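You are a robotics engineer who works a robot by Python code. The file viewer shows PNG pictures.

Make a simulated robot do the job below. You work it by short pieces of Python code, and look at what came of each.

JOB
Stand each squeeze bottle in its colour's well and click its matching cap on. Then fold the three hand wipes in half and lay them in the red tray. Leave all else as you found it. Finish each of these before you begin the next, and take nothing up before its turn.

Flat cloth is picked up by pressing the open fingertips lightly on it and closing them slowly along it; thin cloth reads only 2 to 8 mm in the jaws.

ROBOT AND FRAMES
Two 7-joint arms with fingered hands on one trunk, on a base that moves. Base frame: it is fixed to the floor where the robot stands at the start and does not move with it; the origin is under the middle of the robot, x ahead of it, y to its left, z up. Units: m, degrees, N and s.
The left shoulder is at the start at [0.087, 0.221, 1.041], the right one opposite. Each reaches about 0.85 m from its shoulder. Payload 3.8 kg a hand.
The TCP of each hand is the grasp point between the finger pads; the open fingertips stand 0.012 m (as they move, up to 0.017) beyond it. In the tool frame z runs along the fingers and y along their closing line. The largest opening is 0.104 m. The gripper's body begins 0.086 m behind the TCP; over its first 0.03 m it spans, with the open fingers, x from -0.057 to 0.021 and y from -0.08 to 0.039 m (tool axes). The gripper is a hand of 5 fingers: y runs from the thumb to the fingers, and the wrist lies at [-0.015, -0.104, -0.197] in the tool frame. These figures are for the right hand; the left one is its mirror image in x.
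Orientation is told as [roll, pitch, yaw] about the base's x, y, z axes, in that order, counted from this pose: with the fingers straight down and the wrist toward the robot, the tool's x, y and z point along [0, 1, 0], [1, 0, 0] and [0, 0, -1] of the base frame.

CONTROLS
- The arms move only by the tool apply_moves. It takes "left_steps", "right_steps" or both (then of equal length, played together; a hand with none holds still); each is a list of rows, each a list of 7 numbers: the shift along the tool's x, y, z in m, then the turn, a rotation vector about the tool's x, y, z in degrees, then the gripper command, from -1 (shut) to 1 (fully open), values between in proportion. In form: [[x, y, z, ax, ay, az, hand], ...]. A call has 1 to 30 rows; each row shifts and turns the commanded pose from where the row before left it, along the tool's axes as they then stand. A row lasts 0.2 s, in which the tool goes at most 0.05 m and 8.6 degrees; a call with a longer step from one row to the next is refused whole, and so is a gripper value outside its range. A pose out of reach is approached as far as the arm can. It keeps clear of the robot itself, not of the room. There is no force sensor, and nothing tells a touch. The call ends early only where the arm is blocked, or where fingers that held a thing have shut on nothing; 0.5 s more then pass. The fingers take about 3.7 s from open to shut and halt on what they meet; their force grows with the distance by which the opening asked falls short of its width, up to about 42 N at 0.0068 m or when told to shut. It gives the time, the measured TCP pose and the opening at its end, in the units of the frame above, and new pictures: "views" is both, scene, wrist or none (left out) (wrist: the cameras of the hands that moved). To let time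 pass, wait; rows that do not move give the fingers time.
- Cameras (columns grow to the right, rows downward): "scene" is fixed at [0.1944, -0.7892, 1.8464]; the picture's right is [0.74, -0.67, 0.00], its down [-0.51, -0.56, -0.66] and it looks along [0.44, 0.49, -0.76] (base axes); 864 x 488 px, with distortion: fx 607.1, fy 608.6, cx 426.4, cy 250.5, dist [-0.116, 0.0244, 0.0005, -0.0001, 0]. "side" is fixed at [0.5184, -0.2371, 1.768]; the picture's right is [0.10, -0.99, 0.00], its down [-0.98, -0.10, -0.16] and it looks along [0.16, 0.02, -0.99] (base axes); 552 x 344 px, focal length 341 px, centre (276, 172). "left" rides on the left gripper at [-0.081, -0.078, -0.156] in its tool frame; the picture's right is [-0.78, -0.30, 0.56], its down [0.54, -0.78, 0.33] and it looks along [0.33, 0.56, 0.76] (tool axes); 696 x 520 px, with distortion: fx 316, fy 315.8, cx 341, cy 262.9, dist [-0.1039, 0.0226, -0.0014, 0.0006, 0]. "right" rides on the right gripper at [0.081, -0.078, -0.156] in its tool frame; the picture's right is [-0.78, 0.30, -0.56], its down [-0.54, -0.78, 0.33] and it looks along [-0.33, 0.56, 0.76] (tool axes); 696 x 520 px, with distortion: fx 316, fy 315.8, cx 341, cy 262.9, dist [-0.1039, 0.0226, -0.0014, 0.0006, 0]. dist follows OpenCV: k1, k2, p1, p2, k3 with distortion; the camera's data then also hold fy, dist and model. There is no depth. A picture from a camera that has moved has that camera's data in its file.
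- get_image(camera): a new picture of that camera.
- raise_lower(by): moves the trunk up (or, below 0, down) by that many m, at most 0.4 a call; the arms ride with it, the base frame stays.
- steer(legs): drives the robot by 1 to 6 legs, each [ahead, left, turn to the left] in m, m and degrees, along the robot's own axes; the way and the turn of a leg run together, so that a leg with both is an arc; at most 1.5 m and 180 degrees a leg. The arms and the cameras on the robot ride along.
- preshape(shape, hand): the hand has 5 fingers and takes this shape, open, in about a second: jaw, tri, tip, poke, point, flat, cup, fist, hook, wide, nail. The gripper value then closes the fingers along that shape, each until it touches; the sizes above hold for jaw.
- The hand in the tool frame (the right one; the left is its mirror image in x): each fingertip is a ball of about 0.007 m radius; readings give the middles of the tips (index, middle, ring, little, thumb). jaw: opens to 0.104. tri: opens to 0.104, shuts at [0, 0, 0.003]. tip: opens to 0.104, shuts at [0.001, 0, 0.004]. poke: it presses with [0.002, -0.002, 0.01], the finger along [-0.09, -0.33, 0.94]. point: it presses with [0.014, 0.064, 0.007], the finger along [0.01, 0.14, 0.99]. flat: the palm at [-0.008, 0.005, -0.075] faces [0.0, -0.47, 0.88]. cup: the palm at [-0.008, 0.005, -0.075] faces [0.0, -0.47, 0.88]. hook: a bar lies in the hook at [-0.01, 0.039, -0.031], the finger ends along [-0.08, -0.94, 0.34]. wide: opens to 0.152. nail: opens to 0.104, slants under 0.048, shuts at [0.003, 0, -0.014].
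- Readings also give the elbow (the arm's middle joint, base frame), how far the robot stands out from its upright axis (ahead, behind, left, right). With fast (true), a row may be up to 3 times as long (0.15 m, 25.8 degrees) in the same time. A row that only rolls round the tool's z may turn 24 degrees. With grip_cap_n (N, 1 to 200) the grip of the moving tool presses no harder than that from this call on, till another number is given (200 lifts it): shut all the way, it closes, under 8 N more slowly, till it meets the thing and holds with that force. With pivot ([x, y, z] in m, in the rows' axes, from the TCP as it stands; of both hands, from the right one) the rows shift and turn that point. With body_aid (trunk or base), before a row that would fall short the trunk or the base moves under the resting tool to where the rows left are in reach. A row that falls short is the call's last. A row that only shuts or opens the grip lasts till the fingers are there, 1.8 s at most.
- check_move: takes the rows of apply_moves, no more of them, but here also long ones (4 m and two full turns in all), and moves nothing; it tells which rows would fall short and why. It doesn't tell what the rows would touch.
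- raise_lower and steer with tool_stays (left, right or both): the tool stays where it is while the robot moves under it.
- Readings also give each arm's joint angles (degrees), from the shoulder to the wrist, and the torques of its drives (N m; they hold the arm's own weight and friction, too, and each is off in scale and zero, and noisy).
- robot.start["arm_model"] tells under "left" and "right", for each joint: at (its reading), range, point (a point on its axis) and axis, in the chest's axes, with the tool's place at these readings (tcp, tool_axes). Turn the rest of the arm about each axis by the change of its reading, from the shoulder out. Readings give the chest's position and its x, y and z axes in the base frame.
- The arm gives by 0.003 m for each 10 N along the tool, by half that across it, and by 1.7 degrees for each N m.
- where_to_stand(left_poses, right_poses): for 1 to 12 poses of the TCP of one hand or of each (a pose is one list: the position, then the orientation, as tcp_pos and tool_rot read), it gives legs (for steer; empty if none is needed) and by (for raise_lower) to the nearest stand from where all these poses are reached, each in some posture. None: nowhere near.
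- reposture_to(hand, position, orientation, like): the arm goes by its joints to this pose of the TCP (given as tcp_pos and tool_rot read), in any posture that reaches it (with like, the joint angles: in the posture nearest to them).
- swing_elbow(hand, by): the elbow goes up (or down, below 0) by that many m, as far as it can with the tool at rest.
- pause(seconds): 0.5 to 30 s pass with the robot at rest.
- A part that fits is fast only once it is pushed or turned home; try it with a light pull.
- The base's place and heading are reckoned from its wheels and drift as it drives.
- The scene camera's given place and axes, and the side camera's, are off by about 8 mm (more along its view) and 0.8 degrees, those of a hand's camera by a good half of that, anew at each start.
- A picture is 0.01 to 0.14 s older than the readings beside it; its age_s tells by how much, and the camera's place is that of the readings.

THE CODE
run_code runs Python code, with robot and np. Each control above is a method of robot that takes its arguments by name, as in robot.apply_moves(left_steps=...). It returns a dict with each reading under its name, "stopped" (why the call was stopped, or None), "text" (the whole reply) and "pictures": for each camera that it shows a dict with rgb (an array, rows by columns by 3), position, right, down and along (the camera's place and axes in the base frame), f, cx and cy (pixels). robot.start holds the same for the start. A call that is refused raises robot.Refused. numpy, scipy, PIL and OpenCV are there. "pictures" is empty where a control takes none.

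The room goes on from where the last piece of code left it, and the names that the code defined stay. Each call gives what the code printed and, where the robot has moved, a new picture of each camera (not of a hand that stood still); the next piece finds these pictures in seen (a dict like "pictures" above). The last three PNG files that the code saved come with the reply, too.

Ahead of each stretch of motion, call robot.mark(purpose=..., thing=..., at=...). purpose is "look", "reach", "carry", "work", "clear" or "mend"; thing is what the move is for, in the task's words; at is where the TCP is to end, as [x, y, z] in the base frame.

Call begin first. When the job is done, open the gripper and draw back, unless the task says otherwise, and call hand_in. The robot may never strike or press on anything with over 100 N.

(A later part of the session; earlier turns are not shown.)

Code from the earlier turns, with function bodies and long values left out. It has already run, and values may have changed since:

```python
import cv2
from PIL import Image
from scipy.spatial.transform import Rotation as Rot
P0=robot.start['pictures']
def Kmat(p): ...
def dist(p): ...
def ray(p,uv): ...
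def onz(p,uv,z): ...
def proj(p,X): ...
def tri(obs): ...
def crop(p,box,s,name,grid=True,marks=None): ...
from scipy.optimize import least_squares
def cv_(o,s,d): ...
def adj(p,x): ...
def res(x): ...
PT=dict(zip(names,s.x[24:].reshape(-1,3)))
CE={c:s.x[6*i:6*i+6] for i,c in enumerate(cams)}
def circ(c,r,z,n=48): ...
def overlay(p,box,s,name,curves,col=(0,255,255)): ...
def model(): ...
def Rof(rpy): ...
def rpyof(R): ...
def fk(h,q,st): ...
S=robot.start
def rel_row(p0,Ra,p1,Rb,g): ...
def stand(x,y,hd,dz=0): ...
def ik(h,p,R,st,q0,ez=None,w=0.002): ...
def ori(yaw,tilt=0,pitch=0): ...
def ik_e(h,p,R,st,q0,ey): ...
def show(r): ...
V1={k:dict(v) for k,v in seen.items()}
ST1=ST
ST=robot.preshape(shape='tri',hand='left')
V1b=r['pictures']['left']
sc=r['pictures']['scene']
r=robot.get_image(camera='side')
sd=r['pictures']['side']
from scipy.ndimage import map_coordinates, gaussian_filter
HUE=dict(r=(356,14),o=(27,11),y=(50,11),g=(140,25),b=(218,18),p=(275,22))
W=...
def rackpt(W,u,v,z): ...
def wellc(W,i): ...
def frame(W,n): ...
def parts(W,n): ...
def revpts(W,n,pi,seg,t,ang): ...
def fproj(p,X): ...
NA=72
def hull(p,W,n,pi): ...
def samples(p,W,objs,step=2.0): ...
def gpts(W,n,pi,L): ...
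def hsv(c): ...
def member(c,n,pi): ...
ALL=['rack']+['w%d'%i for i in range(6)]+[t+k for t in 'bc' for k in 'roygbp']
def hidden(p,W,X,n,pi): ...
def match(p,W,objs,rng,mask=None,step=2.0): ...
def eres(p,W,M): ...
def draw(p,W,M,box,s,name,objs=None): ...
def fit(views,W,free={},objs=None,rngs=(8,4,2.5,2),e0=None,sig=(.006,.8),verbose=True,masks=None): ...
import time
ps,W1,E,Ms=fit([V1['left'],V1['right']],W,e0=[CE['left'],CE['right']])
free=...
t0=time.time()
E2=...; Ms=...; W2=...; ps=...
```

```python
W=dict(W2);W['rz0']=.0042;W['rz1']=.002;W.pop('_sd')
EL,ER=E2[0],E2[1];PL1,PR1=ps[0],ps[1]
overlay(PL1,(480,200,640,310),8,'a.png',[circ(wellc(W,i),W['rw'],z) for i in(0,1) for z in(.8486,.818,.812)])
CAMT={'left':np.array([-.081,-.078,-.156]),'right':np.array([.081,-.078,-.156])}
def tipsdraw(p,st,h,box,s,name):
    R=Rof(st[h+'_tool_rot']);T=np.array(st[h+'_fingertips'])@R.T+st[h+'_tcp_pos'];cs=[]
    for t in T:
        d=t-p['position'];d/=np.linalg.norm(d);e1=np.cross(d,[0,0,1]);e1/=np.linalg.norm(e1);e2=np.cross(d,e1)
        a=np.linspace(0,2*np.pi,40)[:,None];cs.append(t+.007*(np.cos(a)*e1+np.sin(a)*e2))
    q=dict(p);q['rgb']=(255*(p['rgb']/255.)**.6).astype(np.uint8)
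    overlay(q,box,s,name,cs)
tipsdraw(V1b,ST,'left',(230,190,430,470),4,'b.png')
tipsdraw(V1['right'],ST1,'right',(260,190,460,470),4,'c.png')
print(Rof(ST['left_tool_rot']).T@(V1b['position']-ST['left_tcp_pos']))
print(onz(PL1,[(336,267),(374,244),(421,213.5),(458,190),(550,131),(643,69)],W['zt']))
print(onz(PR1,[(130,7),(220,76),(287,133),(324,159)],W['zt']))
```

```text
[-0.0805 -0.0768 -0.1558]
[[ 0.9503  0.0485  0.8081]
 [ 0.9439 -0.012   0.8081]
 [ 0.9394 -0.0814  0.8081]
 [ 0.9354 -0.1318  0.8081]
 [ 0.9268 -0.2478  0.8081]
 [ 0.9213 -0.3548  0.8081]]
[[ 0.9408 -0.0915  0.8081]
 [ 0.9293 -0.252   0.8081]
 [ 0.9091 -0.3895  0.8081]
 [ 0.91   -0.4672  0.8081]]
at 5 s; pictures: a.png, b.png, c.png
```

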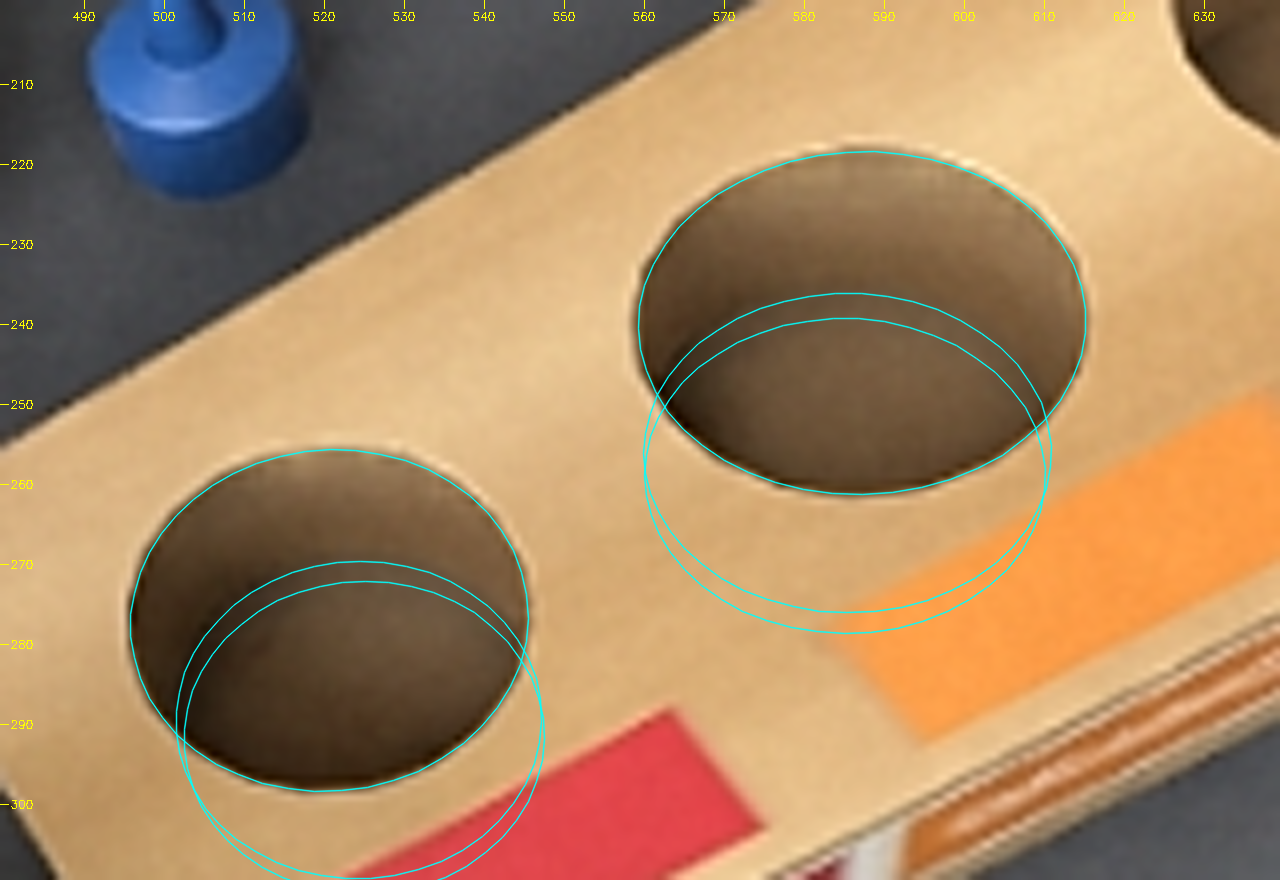

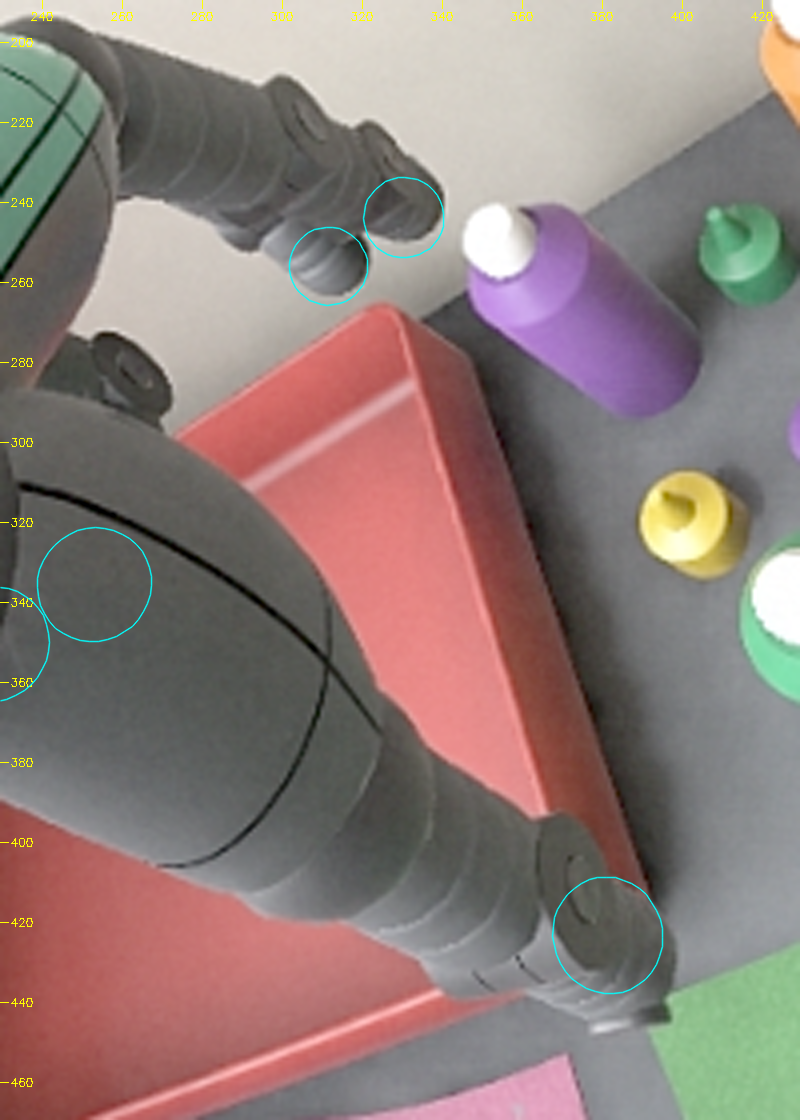

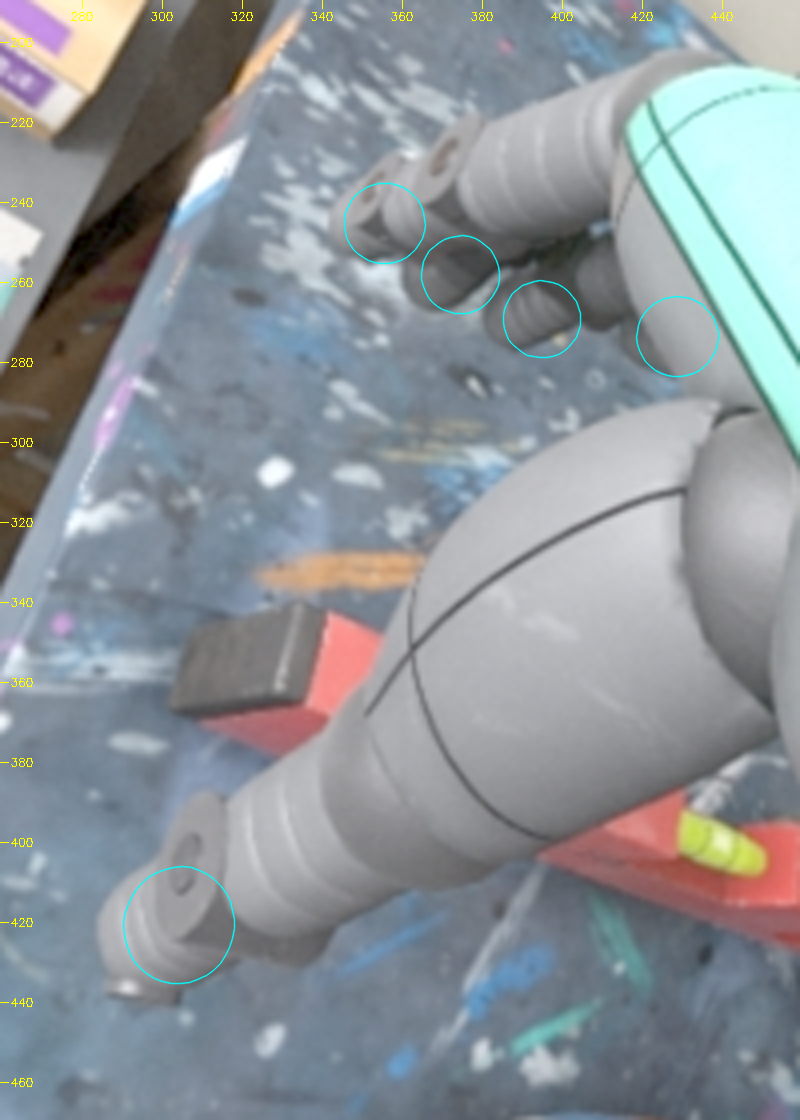

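```python
from scipy.spatial.transform import Slerp
ZF=0.8187
GR={'left':1.0,'right':1.0}
def g_of(w): return float(np.clip(2*w/0.104-1,-1,1))
def pose(h,st=None):
    st=st or ST;return np.array(st[h+'_tcp_pos']),Rof(st[h+'_tool_rot'])
def path(p0,Ra,g0,wps,acc=0.012,nmin=0):
    """wps: (pos,R or None,grip or None,speed m/row,blend m). Gives poses, one a row."""
    Ps=[np.array(p0,float)];Rs=[Ra];Gs=[g0];Vs=[];Bs=[0]
    for w in wps:
        Ps.append(np.array(w[0],float));Rs.append(Rs[-1] if w[1] is None else w[1]);Gs.append(Gs[-1] if w[2] is None else w[2]);Vs.append(w[3]);Bs.append(w[4] if len(w)>4 else 0)
    n=len(Vs);rv=[Rot.from_matrix(Ra.T@R).as_rotvec() for R in Rs]
    Y=np.c_[np.array(Ps),np.array(rv)*0.28,Gs]
    Ls=np.array([max(np.linalg.norm(Y[i+1,:3]-Y[i,:3]),np.linalg.norm(Y[i+1,3:6]-Y[i,3:6]),1e-4) for i in range(n)])
    cs=np.r_[0,np.cumsum(Ls)];s=np.linspace(0,cs[-1],3000)
    D=np.stack([np.interp(s,cs,Y[:,k]) for k in range(7)],1)
    for i in range(1,n):
        b=min(Bs[i],Ls[i-1]*.5 if i>1 else Ls[i-1]*.9,Ls[i]*.5 if i<n-1 else Ls[i]*.9)
        if b<=0: continue
        m=abs(s-cs[i])<b;t=((s[m]-cs[i])/b+1)[:,None]/2
        A=Y[i]-(Y[i]-Y[i-1])*b/Ls[i-1];B=Y[i]+(Y[i+1]-Y[i])*b/Ls[i]
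        D[m]=(1-t)**2*A+2*t*(1-t)*Y[i]+t*t*B
    v=np.array(Vs)[np.clip(np.searchsorted(cs,s,side='right')-1,0,n-1)].astype(float);ds=s[1]-s[0]
    v[0]=v[-1]=min(v[0],v[-1],0.002)
    for i in range(1,len(s)): v[i]=min(v[i],np.sqrt(v[i-1]**2+2*acc*ds))
    for i in range(len(s)-2,-1,-1): v[i]=min(v[i],np.sqrt(v[i+1]**2+2*acc*ds))
    T=np.r_[0,np.cumsum(ds/(.5*(v[1:]+v[:-1])))];N=max(int(np.ceil(T[-1]-.2)),1,nmin)
    si=np.interp(np.arange(1,N+1)/N*T[-1],T,s);Q=np.stack([np.interp(si,s,D[:,k]) for k in range(7)],1)
    return [(q[:3],Ra@Rot.from_rotvec(q[3:6]/.28).as_matrix(),float(np.clip(q[6],-1,1))) for q in Q]
def rows_of(p,R,poses):
    rows=[]
    for p1,R1,g in poses:
        rows.append([float(v) for v in rel_row(p,R,p1,R1,g)]);p,R=p1,R1
    return rows
CMD={h:pose(h) for h in('left','right')}
LOG=[];PIC={}
def brief(h):
    print(h,'tcp',ST[h+'_tcp_pos'],ST[h+'_tool_rot'],'w',ST[h+'_width'],'elbow',ST[h+'_elbow'],'q',ST[h+'_joint angles'],'lag',((pose(h)[0]-CMD[h][0])*1000).round(1),'chest',ST['chest position'],'t',ST['clock'])
def play(PS,views='wrist',check=True,**kw):
    global ST
    n=max(len(v) for v in PS.values())
    for h in PS: PS[h]=PS[h]+[PS[h][-1]]*(n-len(PS[h]))
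    RW={h:rows_of(*CMD[h],PS[h]) for h in PS}
    if check:
        t=robot.check_move(**{h+'_steps':RW[h][:30] for h in RW})['text']
        if not t.startswith('every row'): print('NOT RUN:',t);return False
    for i in range(0,n,30):
        last=i+30>=n;a={h+'_steps':RW[h][i:i+30] for h in RW}
        if last and views: a['views']=views
        ST=robot.apply_moves(**a,**kw)
        for h in PS:
            k=min(i+30,n)-1;CMD[h]=PS[h][k][:2];GR[h]=PS[h][k][2]
        PIC.update(ST['pictures'])
        if ST['stopped']:
            print('STOPPED',ST['stopped'])
            for h in PS: CMD[h]=pose(h);brief(h)
            return False
    for h in PS: brief(h)
    return True
def go(h,wps,acc=.012,nmin=0,**kw): return play({h:path(*CMD[h],GR[h],wps,acc,nmin)},**kw)
def grip(h,g,n=1,**kw): return play({h:[(*CMD[h],g)]*n},check=False,**kw)
def camR(p): return np.c_[p['right'],p['down'],p['along']]
TIC={}   # TCP in the hand camera's axes
for h,sh in(('left',(0,-.0013,0)),('right',(-.0024,-.001,0))):
    TIC[h]=camR(P0[h]).T@(np.array(S[h+'_tcp_pos'])-P0[h]['position'])+sh
def truetcp(h,pc): return pc['position']+camR(pc)@TIC[h]
ECAM={'left':EL.copy(),'right':ER.copy()}
DT={'left':truetcp('left',PL1)-ST1['left_tcp_pos'],'right':truetcp('right',PR1)-ST1['right_tcp_pos']}
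print(TIC,DT)
def xy(n): return np.array([W[n+'x'],W[n+'y']])
tg=np.r_[xy('bg'),0.866]-DT['left']
robot.mark(purpose='reach',thing='green squeeze bottle',at=[float(v) for v in tg])
go('left',[(tg+[0,0,.06],ori(-8),g_of(.06),.015,.02),(tg+[0,0,.035],ori(-8),g_of(.056),.008)],nmin=9)
print(ST['left_fingertips'])
```

```text
{'left': array([0.0013, 0.034 , 0.1882]), 'right': array([-0.0024,  0.0342,  0.1874])} {'left': array([-0.0019, -0.0021, -0.0023]), 'right': array([-0.0014,  0.0053,  0.0012])}
left tcp [0.7728, -0.0312, 0.9021] [0.1, 0.3, -8.2] w 0.0559 elbow [0.5231, 0.1958, 0.8928] q [68.2, 22.7, -34.7, 106.9, 30.3, -104.7, 36.5] lag [ 1.3 -1.4 -1.2] chest [0.2247, -0.0934, 1.0529] t 7.4
[[-0.0087, 0.0345, 0.0039], [0.0079, 0.0355, 0.0039], [0.0246, -0.0068, -0.0565], [0.0376, -0.0082, -0.0619], [-0.0003, -0.036, 0.0037]]
at 7 s; pictures: scene, left, side
```

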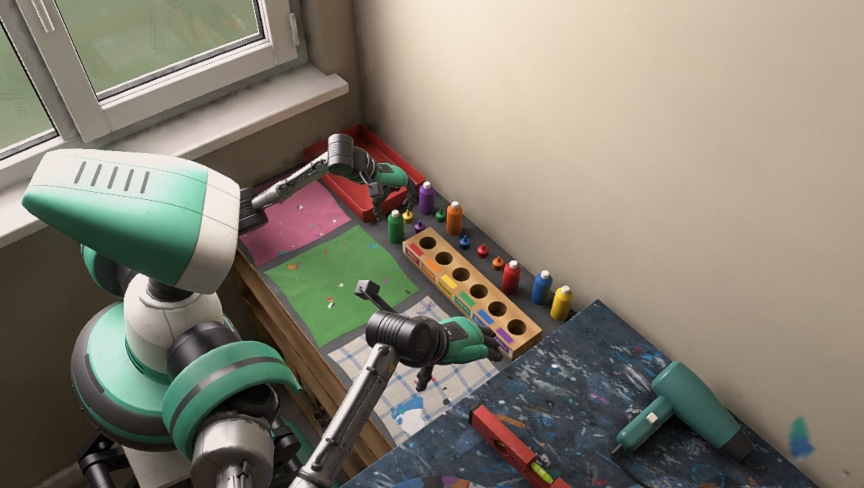

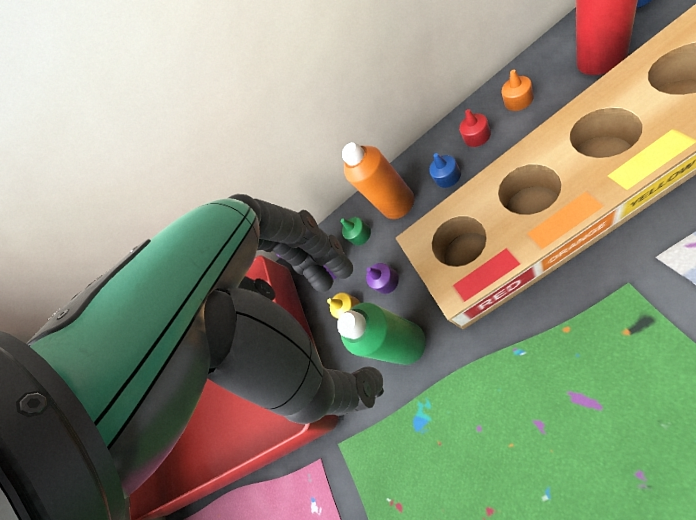

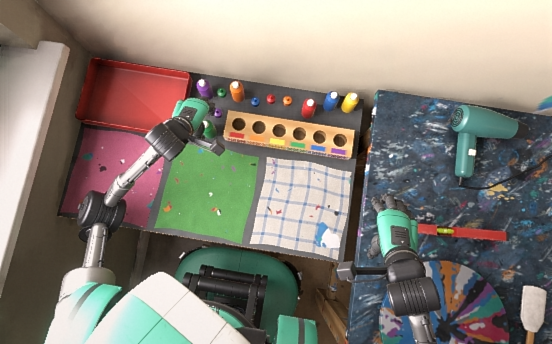

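```python
def locate(h,free={},objs=None,rngs=(8,4,2),pic=None,upd=True,Wx=None):
    p=pic or PIC[h]
    ps,Wn,E,Ms=fit([p],Wx or W,free,objs,rngs,e0=[ECAM[h]],sig=(.004,.5))
    tt=truetcp(h,ps[0]);d=tt-ST[h+'_tcp_pos']
    print('true tcp',tt.round(4),'d told',(d*1000).round(1),'d cmd',((tt-CMD[h][0])*1000).round(1))
    if upd: ECAM[h]=E[0];DT[h]=tt-CMD[h][0]
    LOG.append(dict(h=h,st={k:v for k,v in ST.items() if k!='pictures'},E=E[0],pic=p,pc=ps[0]))
    return ps[0],Wn,Ms[0]
pc,Wn,M=locate('left')
def swivel(h,p,R,q0,zs):
    for z in zs:
        q,e,pts=ik(h,np.array(p),R,ST,np.array(q0),ez=z)
        ax=fk(h,q,ST)[3][3];low=pts[3,2]-.045*np.sqrt(1-ax[2]**2)-.058*abs(ax[2]);out=pts[3,1]+.045*np.sqrt(1-ax[1]**2)+.058*abs(ax[1])
        print('  ez',z,q.round(0),round(e,1),pts[3].round(3),'low',round(low,3),'out',round(out,3),'d',np.linalg.norm(pts[5]-pts[1]).round(3));q0=q
swivel('left',CMD['left'][0]-[0,0,.035],CMD['left'][1],ST['left_joint angles'],[.878,.90,.92,.94,.97,1.0,1.05,1.1])
tipsdraw(PIC['left'],ST,'left',(260,190,480,440),4,'a.png')
```

```text
cam [-4.3 -2.1 -2.8] [ 0.25 -0.55  0.23] n 683 mad 0.24
true tcp [ 0.7704 -0.0329  0.9008] d told [-2.4 -1.7 -1.3] d cmd [-1.  -3.1 -2.5]
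  ez 0.878 [  63.   27.  -35.  110.   30. -100.   38.] 0.0 [0.506 0.215 0.878] low 0.806 out 0.288 d 0.405
  ez 0.9 [ 68.  31. -41. 110.  36. -97.  43.] 0.0 [0.511 0.235 0.9  ] low 0.827 out 0.307 d 0.405
  ez 0.92 [ 72.  35. -47. 110.  40. -94.  47.] 0.0 [0.514 0.25  0.92 ] low 0.847 out 0.32 d 0.405
  ez 0.94 [ 77.  38. -53. 110.  44. -91.  50.] 0.0 [0.516 0.262 0.94 ] low 0.868 out 0.329 d 0.405
  ez 0.97 [ 85.  42. -62. 110.  49. -87.  54.] 0.0 [0.518 0.276 0.97 ] low 0.9 out 0.338 d 0.405
  ez 1.0 [ 93.  45. -71. 110.  53. -82.  58.] 0.0 [0.519 0.285 1.   ] low 0.933 out 0.342 d 0.405
  ez 1.05 [108.  47. -88. 110.  60. -74.  63.] 0.0 [0.518 0.291 1.05 ] low 0.989 out 0.338 d 0.405
  ez 1.1 [ 123.   45. -105.  110.   66.  -66.   68.] 0.0 [0.514 0.287 1.1  ] low 1.034 out 0.342 d 0.405
at 7 s; pictures: a.png
```

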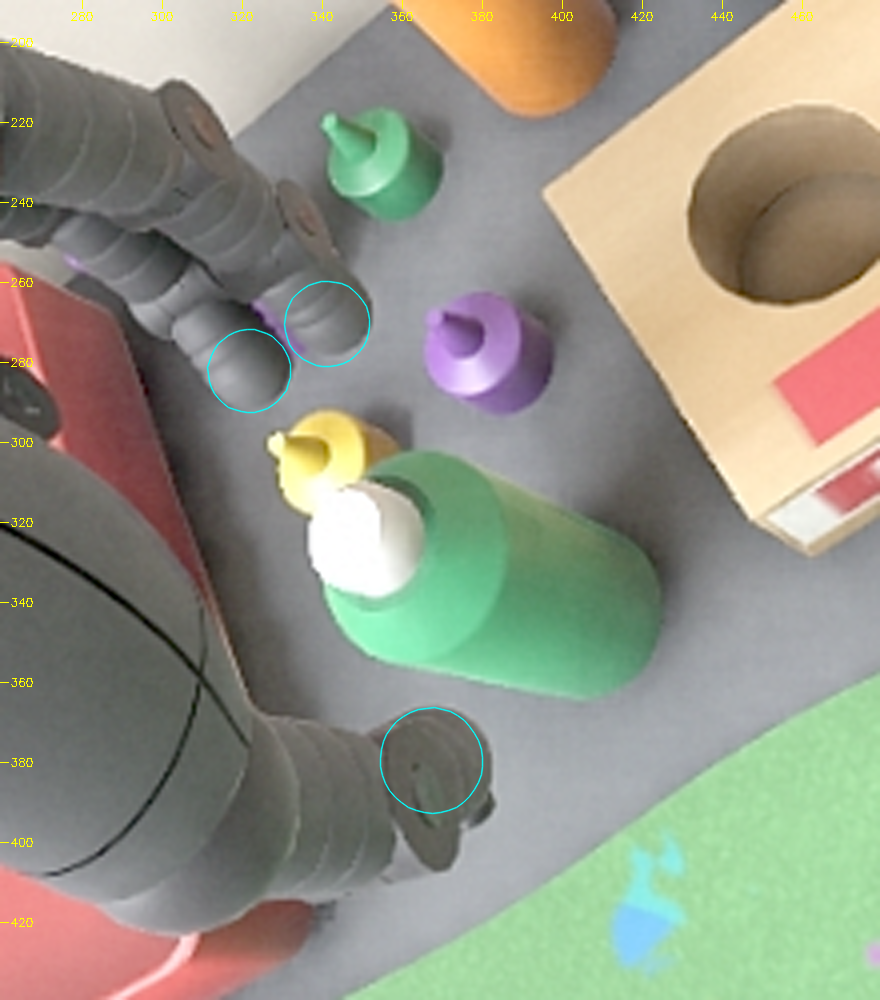

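```python
TIC['left']=TIC['left']+[.0002,.001,0]
DT['left']=truetcp('left',pc)-CMD['left'][0]
ST=robot.swing_elbow(hand='left',by=0.035);print(ST['stopped']);brief('left')
tg=np.r_[xy('bg'),0.866]-DT['left']
if not ST['stopped']:
    ok=go('left',[(tg,None,g_of(.046),.01)],grip_cap_n=8)
    pc,Wn,M=locate('left',free=dict(bgx=.002,bgy=.002));print(xy('bg'),Wn['bgx'],Wn['bgy'])
    tipsdraw(PIC['left'],ST,'left',(260,190,480,440),4,'a.png')
```

```text
None
left tcp [0.7731, -0.0313, 0.9019] [0.1, 0.2, -8.2] w 0.0559 elbow [0.528, 0.2301, 0.929] q [75.7, 30.8, -44.9, 106.9, 40.0, -99.1, 44.5] lag [ 1.6 -1.5 -1.4] chest [0.2246, -0.0935, 1.0533] t 8.4
left tcp [0.7726, -0.031, 0.8677] [0.1, 0.2, -8.2] w 0.0459 elbow [0.5181, 0.236, 0.9129] q [71.5, 32.0, -46.0, 107.9, 37.5, -95.5, 45.1] lag [ 1.2 -1.7 -1.2] chest [0.2245, -0.0933, 1.0533] t 9.6
cam [-4.7 -1.9 -2.8] [ 0.22 -0.62  0.16] n 665 mad 0.26
true tcp [ 0.7693 -0.0322  0.8661] d told [-3.3 -1.2 -1.6] d cmd [-2.1 -3.  -2.8]
[ 0.7696 -0.0319] 0.7692170318009041 -0.03188029413393007
at 10 s; pictures: scene, left, side, a.png
```

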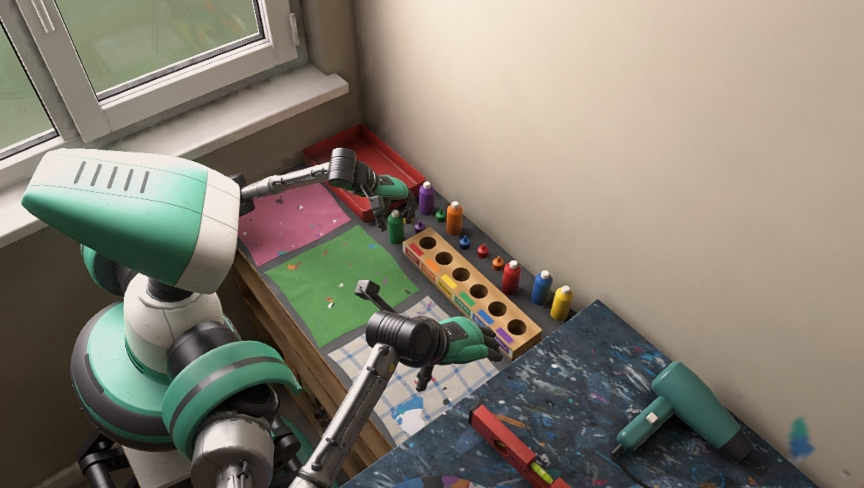

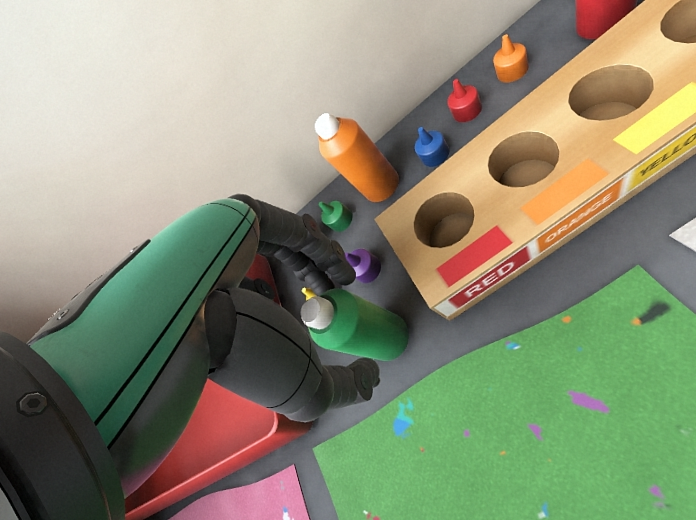

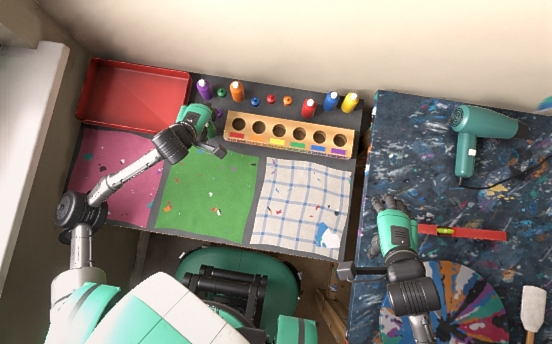

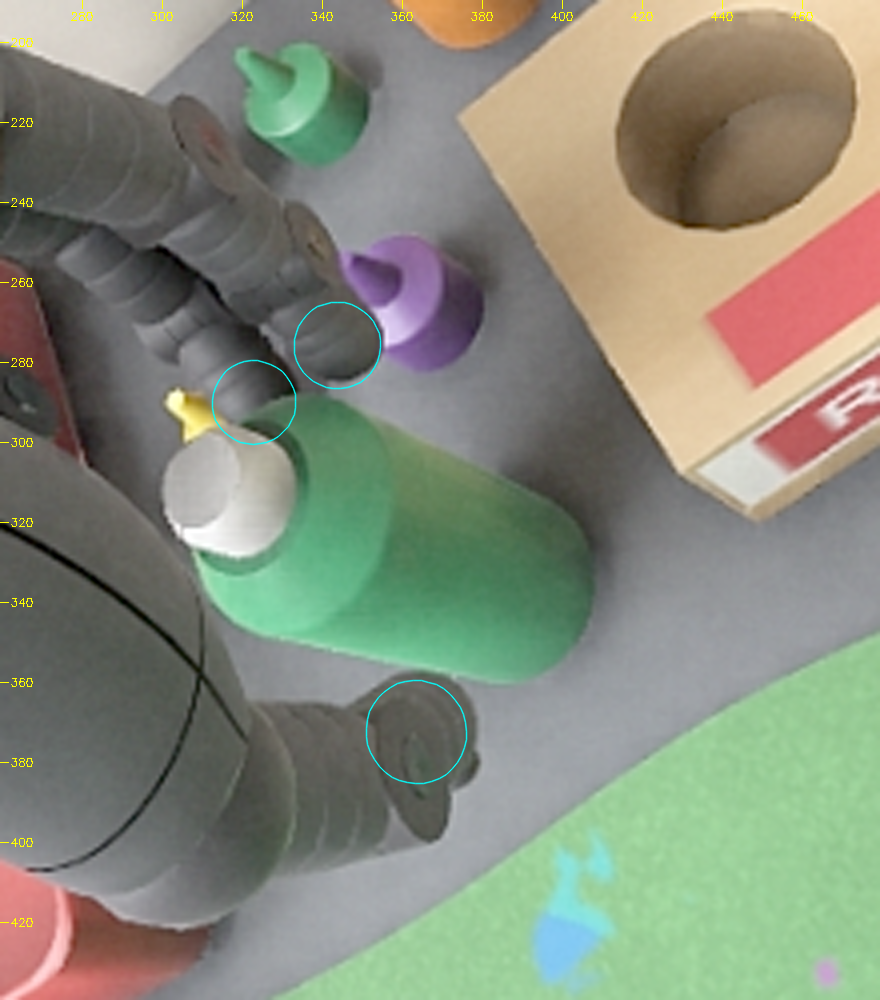

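```python
grip('left',-1,grip_cap_n=8)
print(ST['left_fingertips'])
def heldfit(h,n,Wx=None,zfix=True,rngs=(5,3,2),name='a.png',tilt=.05):
    fr={n+'x':.003,n+'y':.003,n+'a':tilt,n+'b':tilt}
    if not zfix: fr[n+'z']=.001
    pc,Wn,M=locate(h,free=fr,Wx=Wx,rngs=rngs)
    o,e1,e2,a=frame(Wn,n);tt=truetcp(h,pc);R=CMD[h][1]
    print(n,'foot',o.round(4),'tilt',np.degrees(a[:2]).round(2),'axis at tcp (tool mm)',(R.T@(o+a*((tt-o)@a)-tt)*1000).round(1),'foot below',round((tt-o)@a,4),'edges',sum(len(m[2]) for m in M if m[0]==n))
    draw(pc,Wn,M,(260,200,480,420),4,name)
    return pc,Wn
pc,Wn=heldfit('left','bg')
```

```text
left tcp [0.7726, -0.031, 0.8681] [0.1, 0.2, -8.2] w 0.0289 elbow [0.5181, 0.236, 0.9129] q [71.5, 32.0, -46.0, 107.9, 37.5, -95.5, 45.0] lag [ 1.2 -1.7 -0.8] chest [0.2244, -0.0934, 1.0533] t 11.3
[[-0.0077, 0.0162, 0.0041], [0.0092, 0.0228, 0.0042], [0.0251, -0.0069, -0.0603], [0.0365, -0.0084, -0.0653], [0.0004, -0.024, 0.0039]]
cam [-4.6 -2.2 -2.4] [ 0.3  -0.56  0.19] n 627 mad 0.24
true tcp [ 0.7693 -0.0323  0.867 ] d told [-3.3 -1.3 -1.1] d cmd [-2.1 -3.  -2. ]
bg foot [ 0.7651 -0.0314  0.8081] tilt [0.67 0.4 ] axis at tcp (tool mm) [ 0.8 -3.6 -0. ] foot below 0.0589 edges 58
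at 11 s; pictures: scene, left, side, a.png
```

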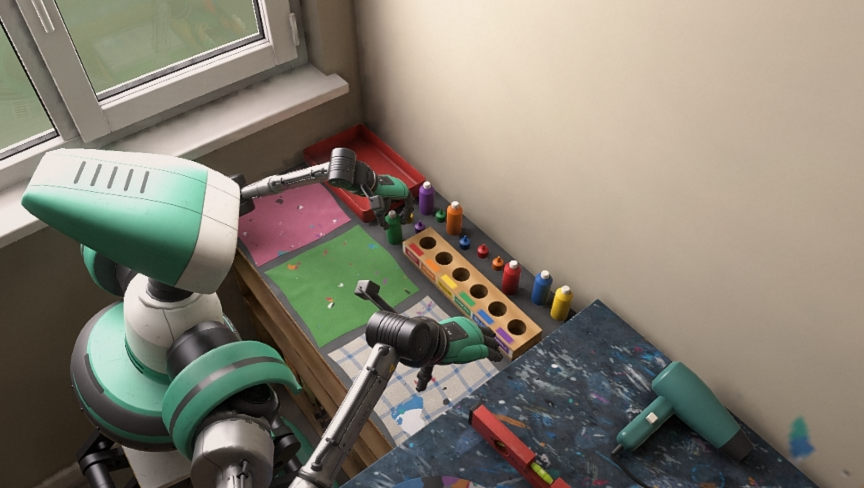

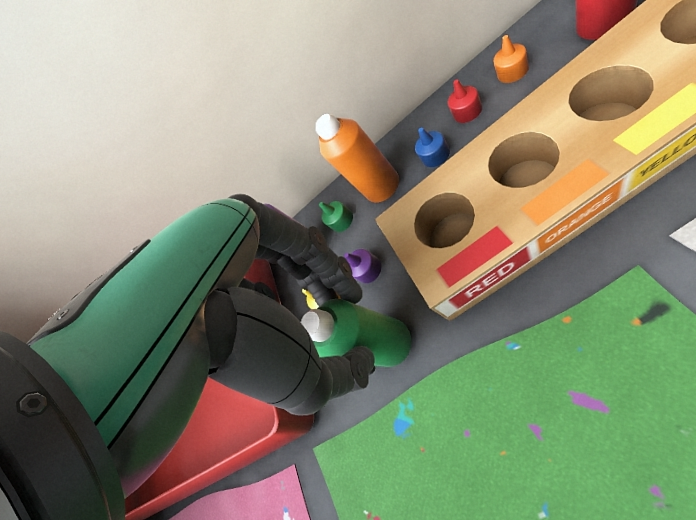

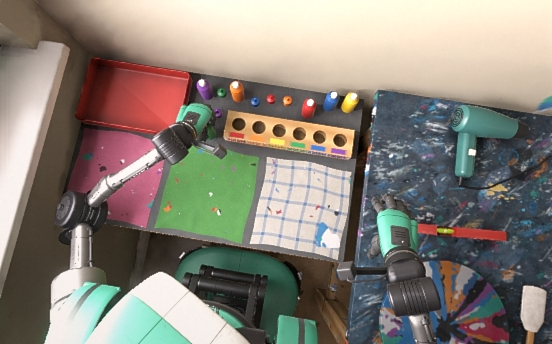

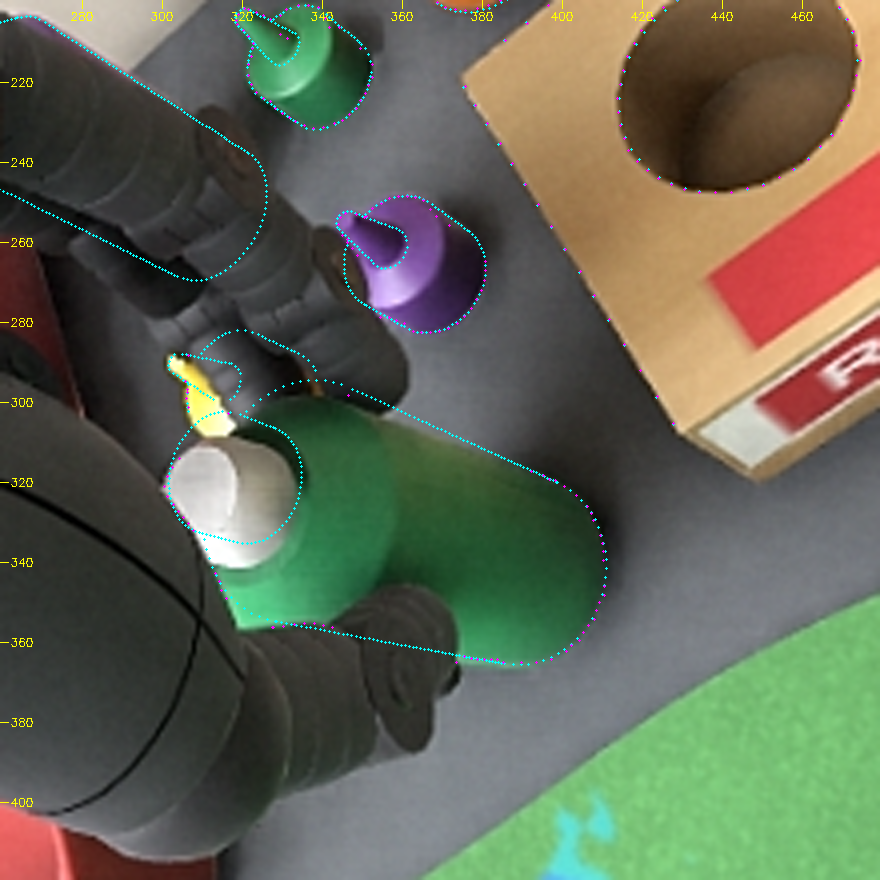

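```python
W_before=dict(W)
pc,Wn=heldfit('left','bg',Wx=Wn,rngs=(8,6,4,2),name='a.png')
tipsdraw(PIC['left'],ST,'left',(280,240,430,400),7,'b.png')
L=LOG[1];tipsdraw(L['pic'],L['st'],'left',(280,240,430,400),7,'c.png')
```

```text
cam [-4.6 -2.2 -2.4] [ 0.29 -0.56  0.19] n 636 mad 0.26
true tcp [ 0.7693 -0.0323  0.8669] d told [-3.3 -1.3 -1.2] d cmd [-2.2 -3.  -2. ]
bg foot [ 0.7648 -0.0312  0.8082] tilt [-0.79  1.68] axis at tcp (tool mm) [ 2.1 -5.6  0.2] foot below 0.0587 edges 70
at 11 s; pictures: a.png, b.png, c.png
```

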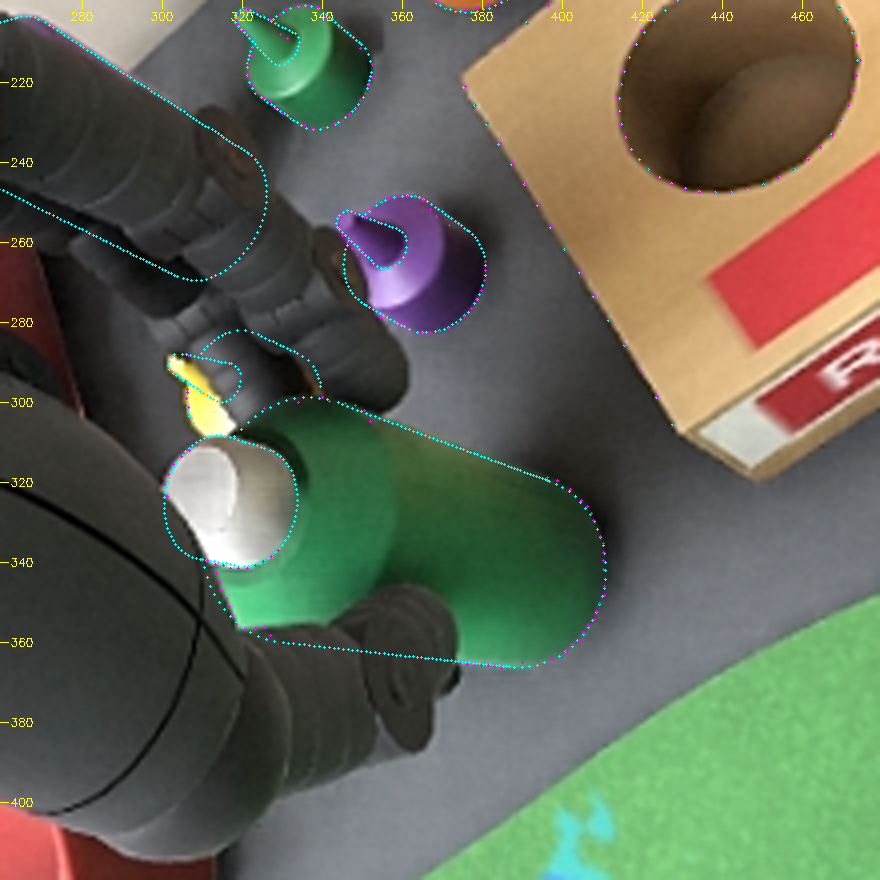

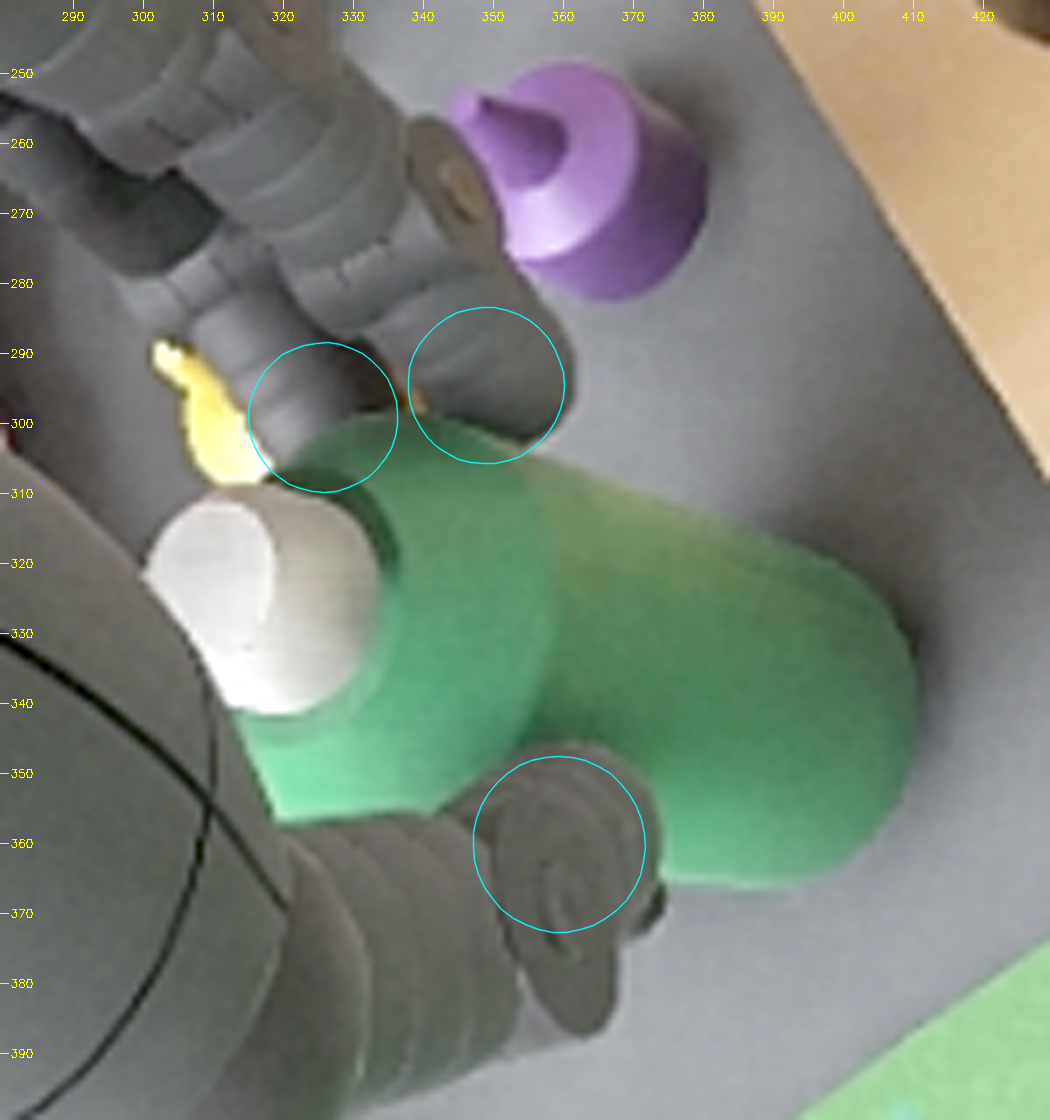

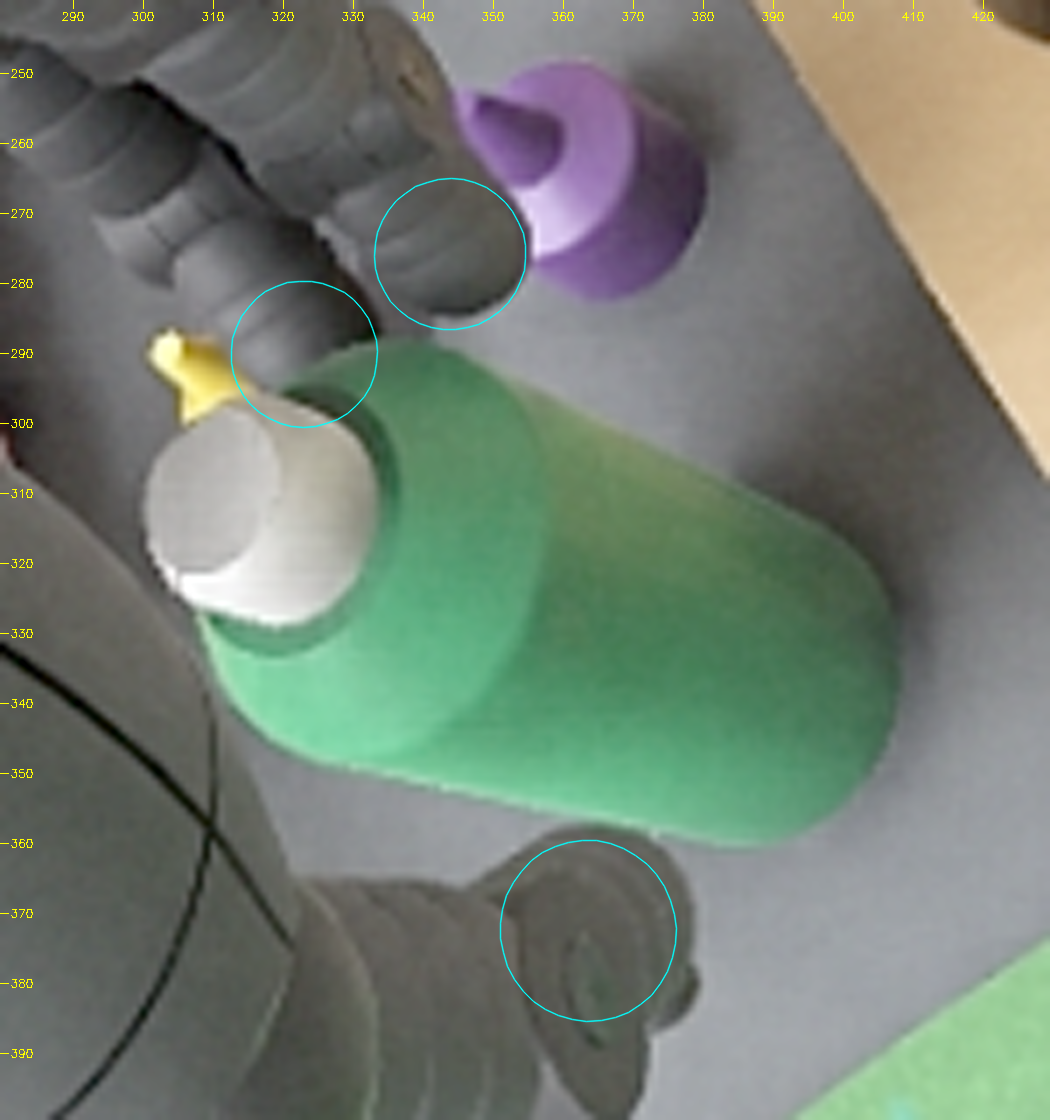

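```python
def circ3(T,rad):
    T=np.array(T)[[0,1,4]]
    s=least_squares(lambda c:np.linalg.norm(T[:,:2]-c,axis=1)-rad,[0,0.]);return s.x,s.fun
print(circ3(ST['left_fingertips'],.0238))
Rt=CMD['left'][1]
TIC['left']=TIC['left']-camR(pc).T@(Rt@np.array([.0054,.0041,.0092]))
DT['left']=truetcp('left',pc)-CMD['left'][0];print(TIC,DT)
HELD={}
def keep(h,n,pc,Wn):
    o,_,_,a=frame(Wn,n);C=camR(pc);HELD[h]=dict(n=n,o=C.T@(o-pc['position']),a=C.T@a)
    # the same in the commanded tool frame
    p,R=CMD[h];HELD[h]['ot']=R.T@(o-(p+DT[h]));HELD[h]['at']=R.T@a
def setobj(Wx,n,o,a):
    h0=0.06 if n[0]=='b' else 0.008;c=o+a*h0
    Wx[n+'x'],Wx[n+'y']=c[:2];Wx[n+'z']=c[2]-Wx['zt']-h0;Wx[n+'a'],Wx[n+'b']=a[0]/a[2],a[1]/a[2]
def upright(h,R):
    a=R@HELD[h]['at'];v=np.cross(a,[0,0,1]);return Rot.from_rotvec(v/np.linalg.norm(v)*np.arcsin(np.linalg.norm(v))).as_matrix()@R
def for_foot(h,foot,R): return np.array(foot)-R@HELD[h]['ot']-DT[h]
def inhand(h,rngs=(5,3,2),name='a.png',tilt=.04,box=(260,200,520,440),extra={}):
    n=HELD[h]['n'];Wx=dict(W)
    pc=adj(PIC[h],ECAM[h]);C=camR(pc);setobj(Wx,n,pc['position']+C@HELD[h]['o'],C@HELD[h]['a'])
    pc,Wn,M=locate(h,objs=[o for o in ALL if o!=n],Wx=Wx,free=extra)
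    C=camR(pc);o0=pc['position']+C@HELD[h]['o'];setobj(Wn,n,o0,C@HELD[h]['a'])
    ps,Wn,E,Ms=fit([pc],Wn,{n+'x':.002,n+'y':.002,n+'a':tilt,n+'b':tilt},[n],rngs,sig=(1e-6,1e-4),verbose=False)
    o,_,_,a=frame(Wn,n);r=eres(pc,Wn,Ms[0])
    print(n,'foot',o.round(4),'moved in hand',((o-o0)*1000).round(1),'tilt',np.degrees(a[:2]).round(2),'edges',len(r),'mad',np.median(abs(r)).round(2))
    draw(pc,Wn,M+Ms[0],box,4,name);keep(h,n,pc,Wn)
    return pc,Wn,o,a
keep('left','bg',pc,Wn);print(HELD)
Rw=upright('left',ori(-14));wc=wellc(W,3)
p1=for_foot('left',wc+[0,0,.010],Rw);p0=CMD['left'][0]
robot.mark(purpose='carry',thing='green squeeze bottle to the green well',at=[float(v) for v in p1-[0,0,.04]])
ok=go('left',[(p0+[0,0,.07],None,None,.02,.025),(p1+[0,0,.022],Rw,None,.035,.02),(p1,Rw,None,.012)])
pc,Wn,o,a=inhand('left');print('off well',((o-wc)*1000).round(1),ST['left_fingertips'])
```

```text
(array([ 0.0083, -0.0013]), array([-0.0001,  0.0003,  0.0002]))
{'left': array([0.0017, 0.0323, 0.1771]), 'right': array([-0.0024,  0.0342,  0.1874])} {'left': array([-0.007 , -0.0078,  0.0072]), 'right': array([-0.0014,  0.0053,  0.0012])}
{'left': {'n': 'bg', 'o': array([0.0357, 0.0584, 0.2303]), 'a': array([-0.5794, -0.3041, -0.7563]), 'ot': array([ 0.0059, -0.0004,  0.068 ]), 'at': array([ 0.0272, -0.0178, -0.9995])}}
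left tcp [0.7873, -0.2866, 0.917] [1.5, 1.2, -13.9] w 0.0259 elbow [0.5639, 0.03, 1.04] q [103.9, -7.2, -73.5, 60.9, 50.0, -84.6, 54.0] lag [ 0.8 -0.8 -2.2] chest [0.2248, -0.0935, 1.0524] t 14.8
cam [-4.9  1.4 -3.7] [ 0.57 -0.6   0.23] n 567 mad 0.24
true tcp [ 0.7784 -0.2878  0.9239] d told [-8.9 -1.2  6.9] d cmd [-8.1 -2.   4.8]
bg foot [ 0.7784 -0.2838  0.8562] moved in hand [-0.2 -4.1  0.1] tilt [-0.19  2.91] edges 33 mad 0.34
off well [-1.4  2.   7.6] [[-0.0097, 0.0153, 0.0042], [0.0081, 0.0225, 0.0039], [0.0244, -0.004, -0.0655], [0.0373, -0.0066, -0.0706], [-0.0009, -0.0229, 0.0035]]
at 15 s; pictures: scene, left, side, a.png
```

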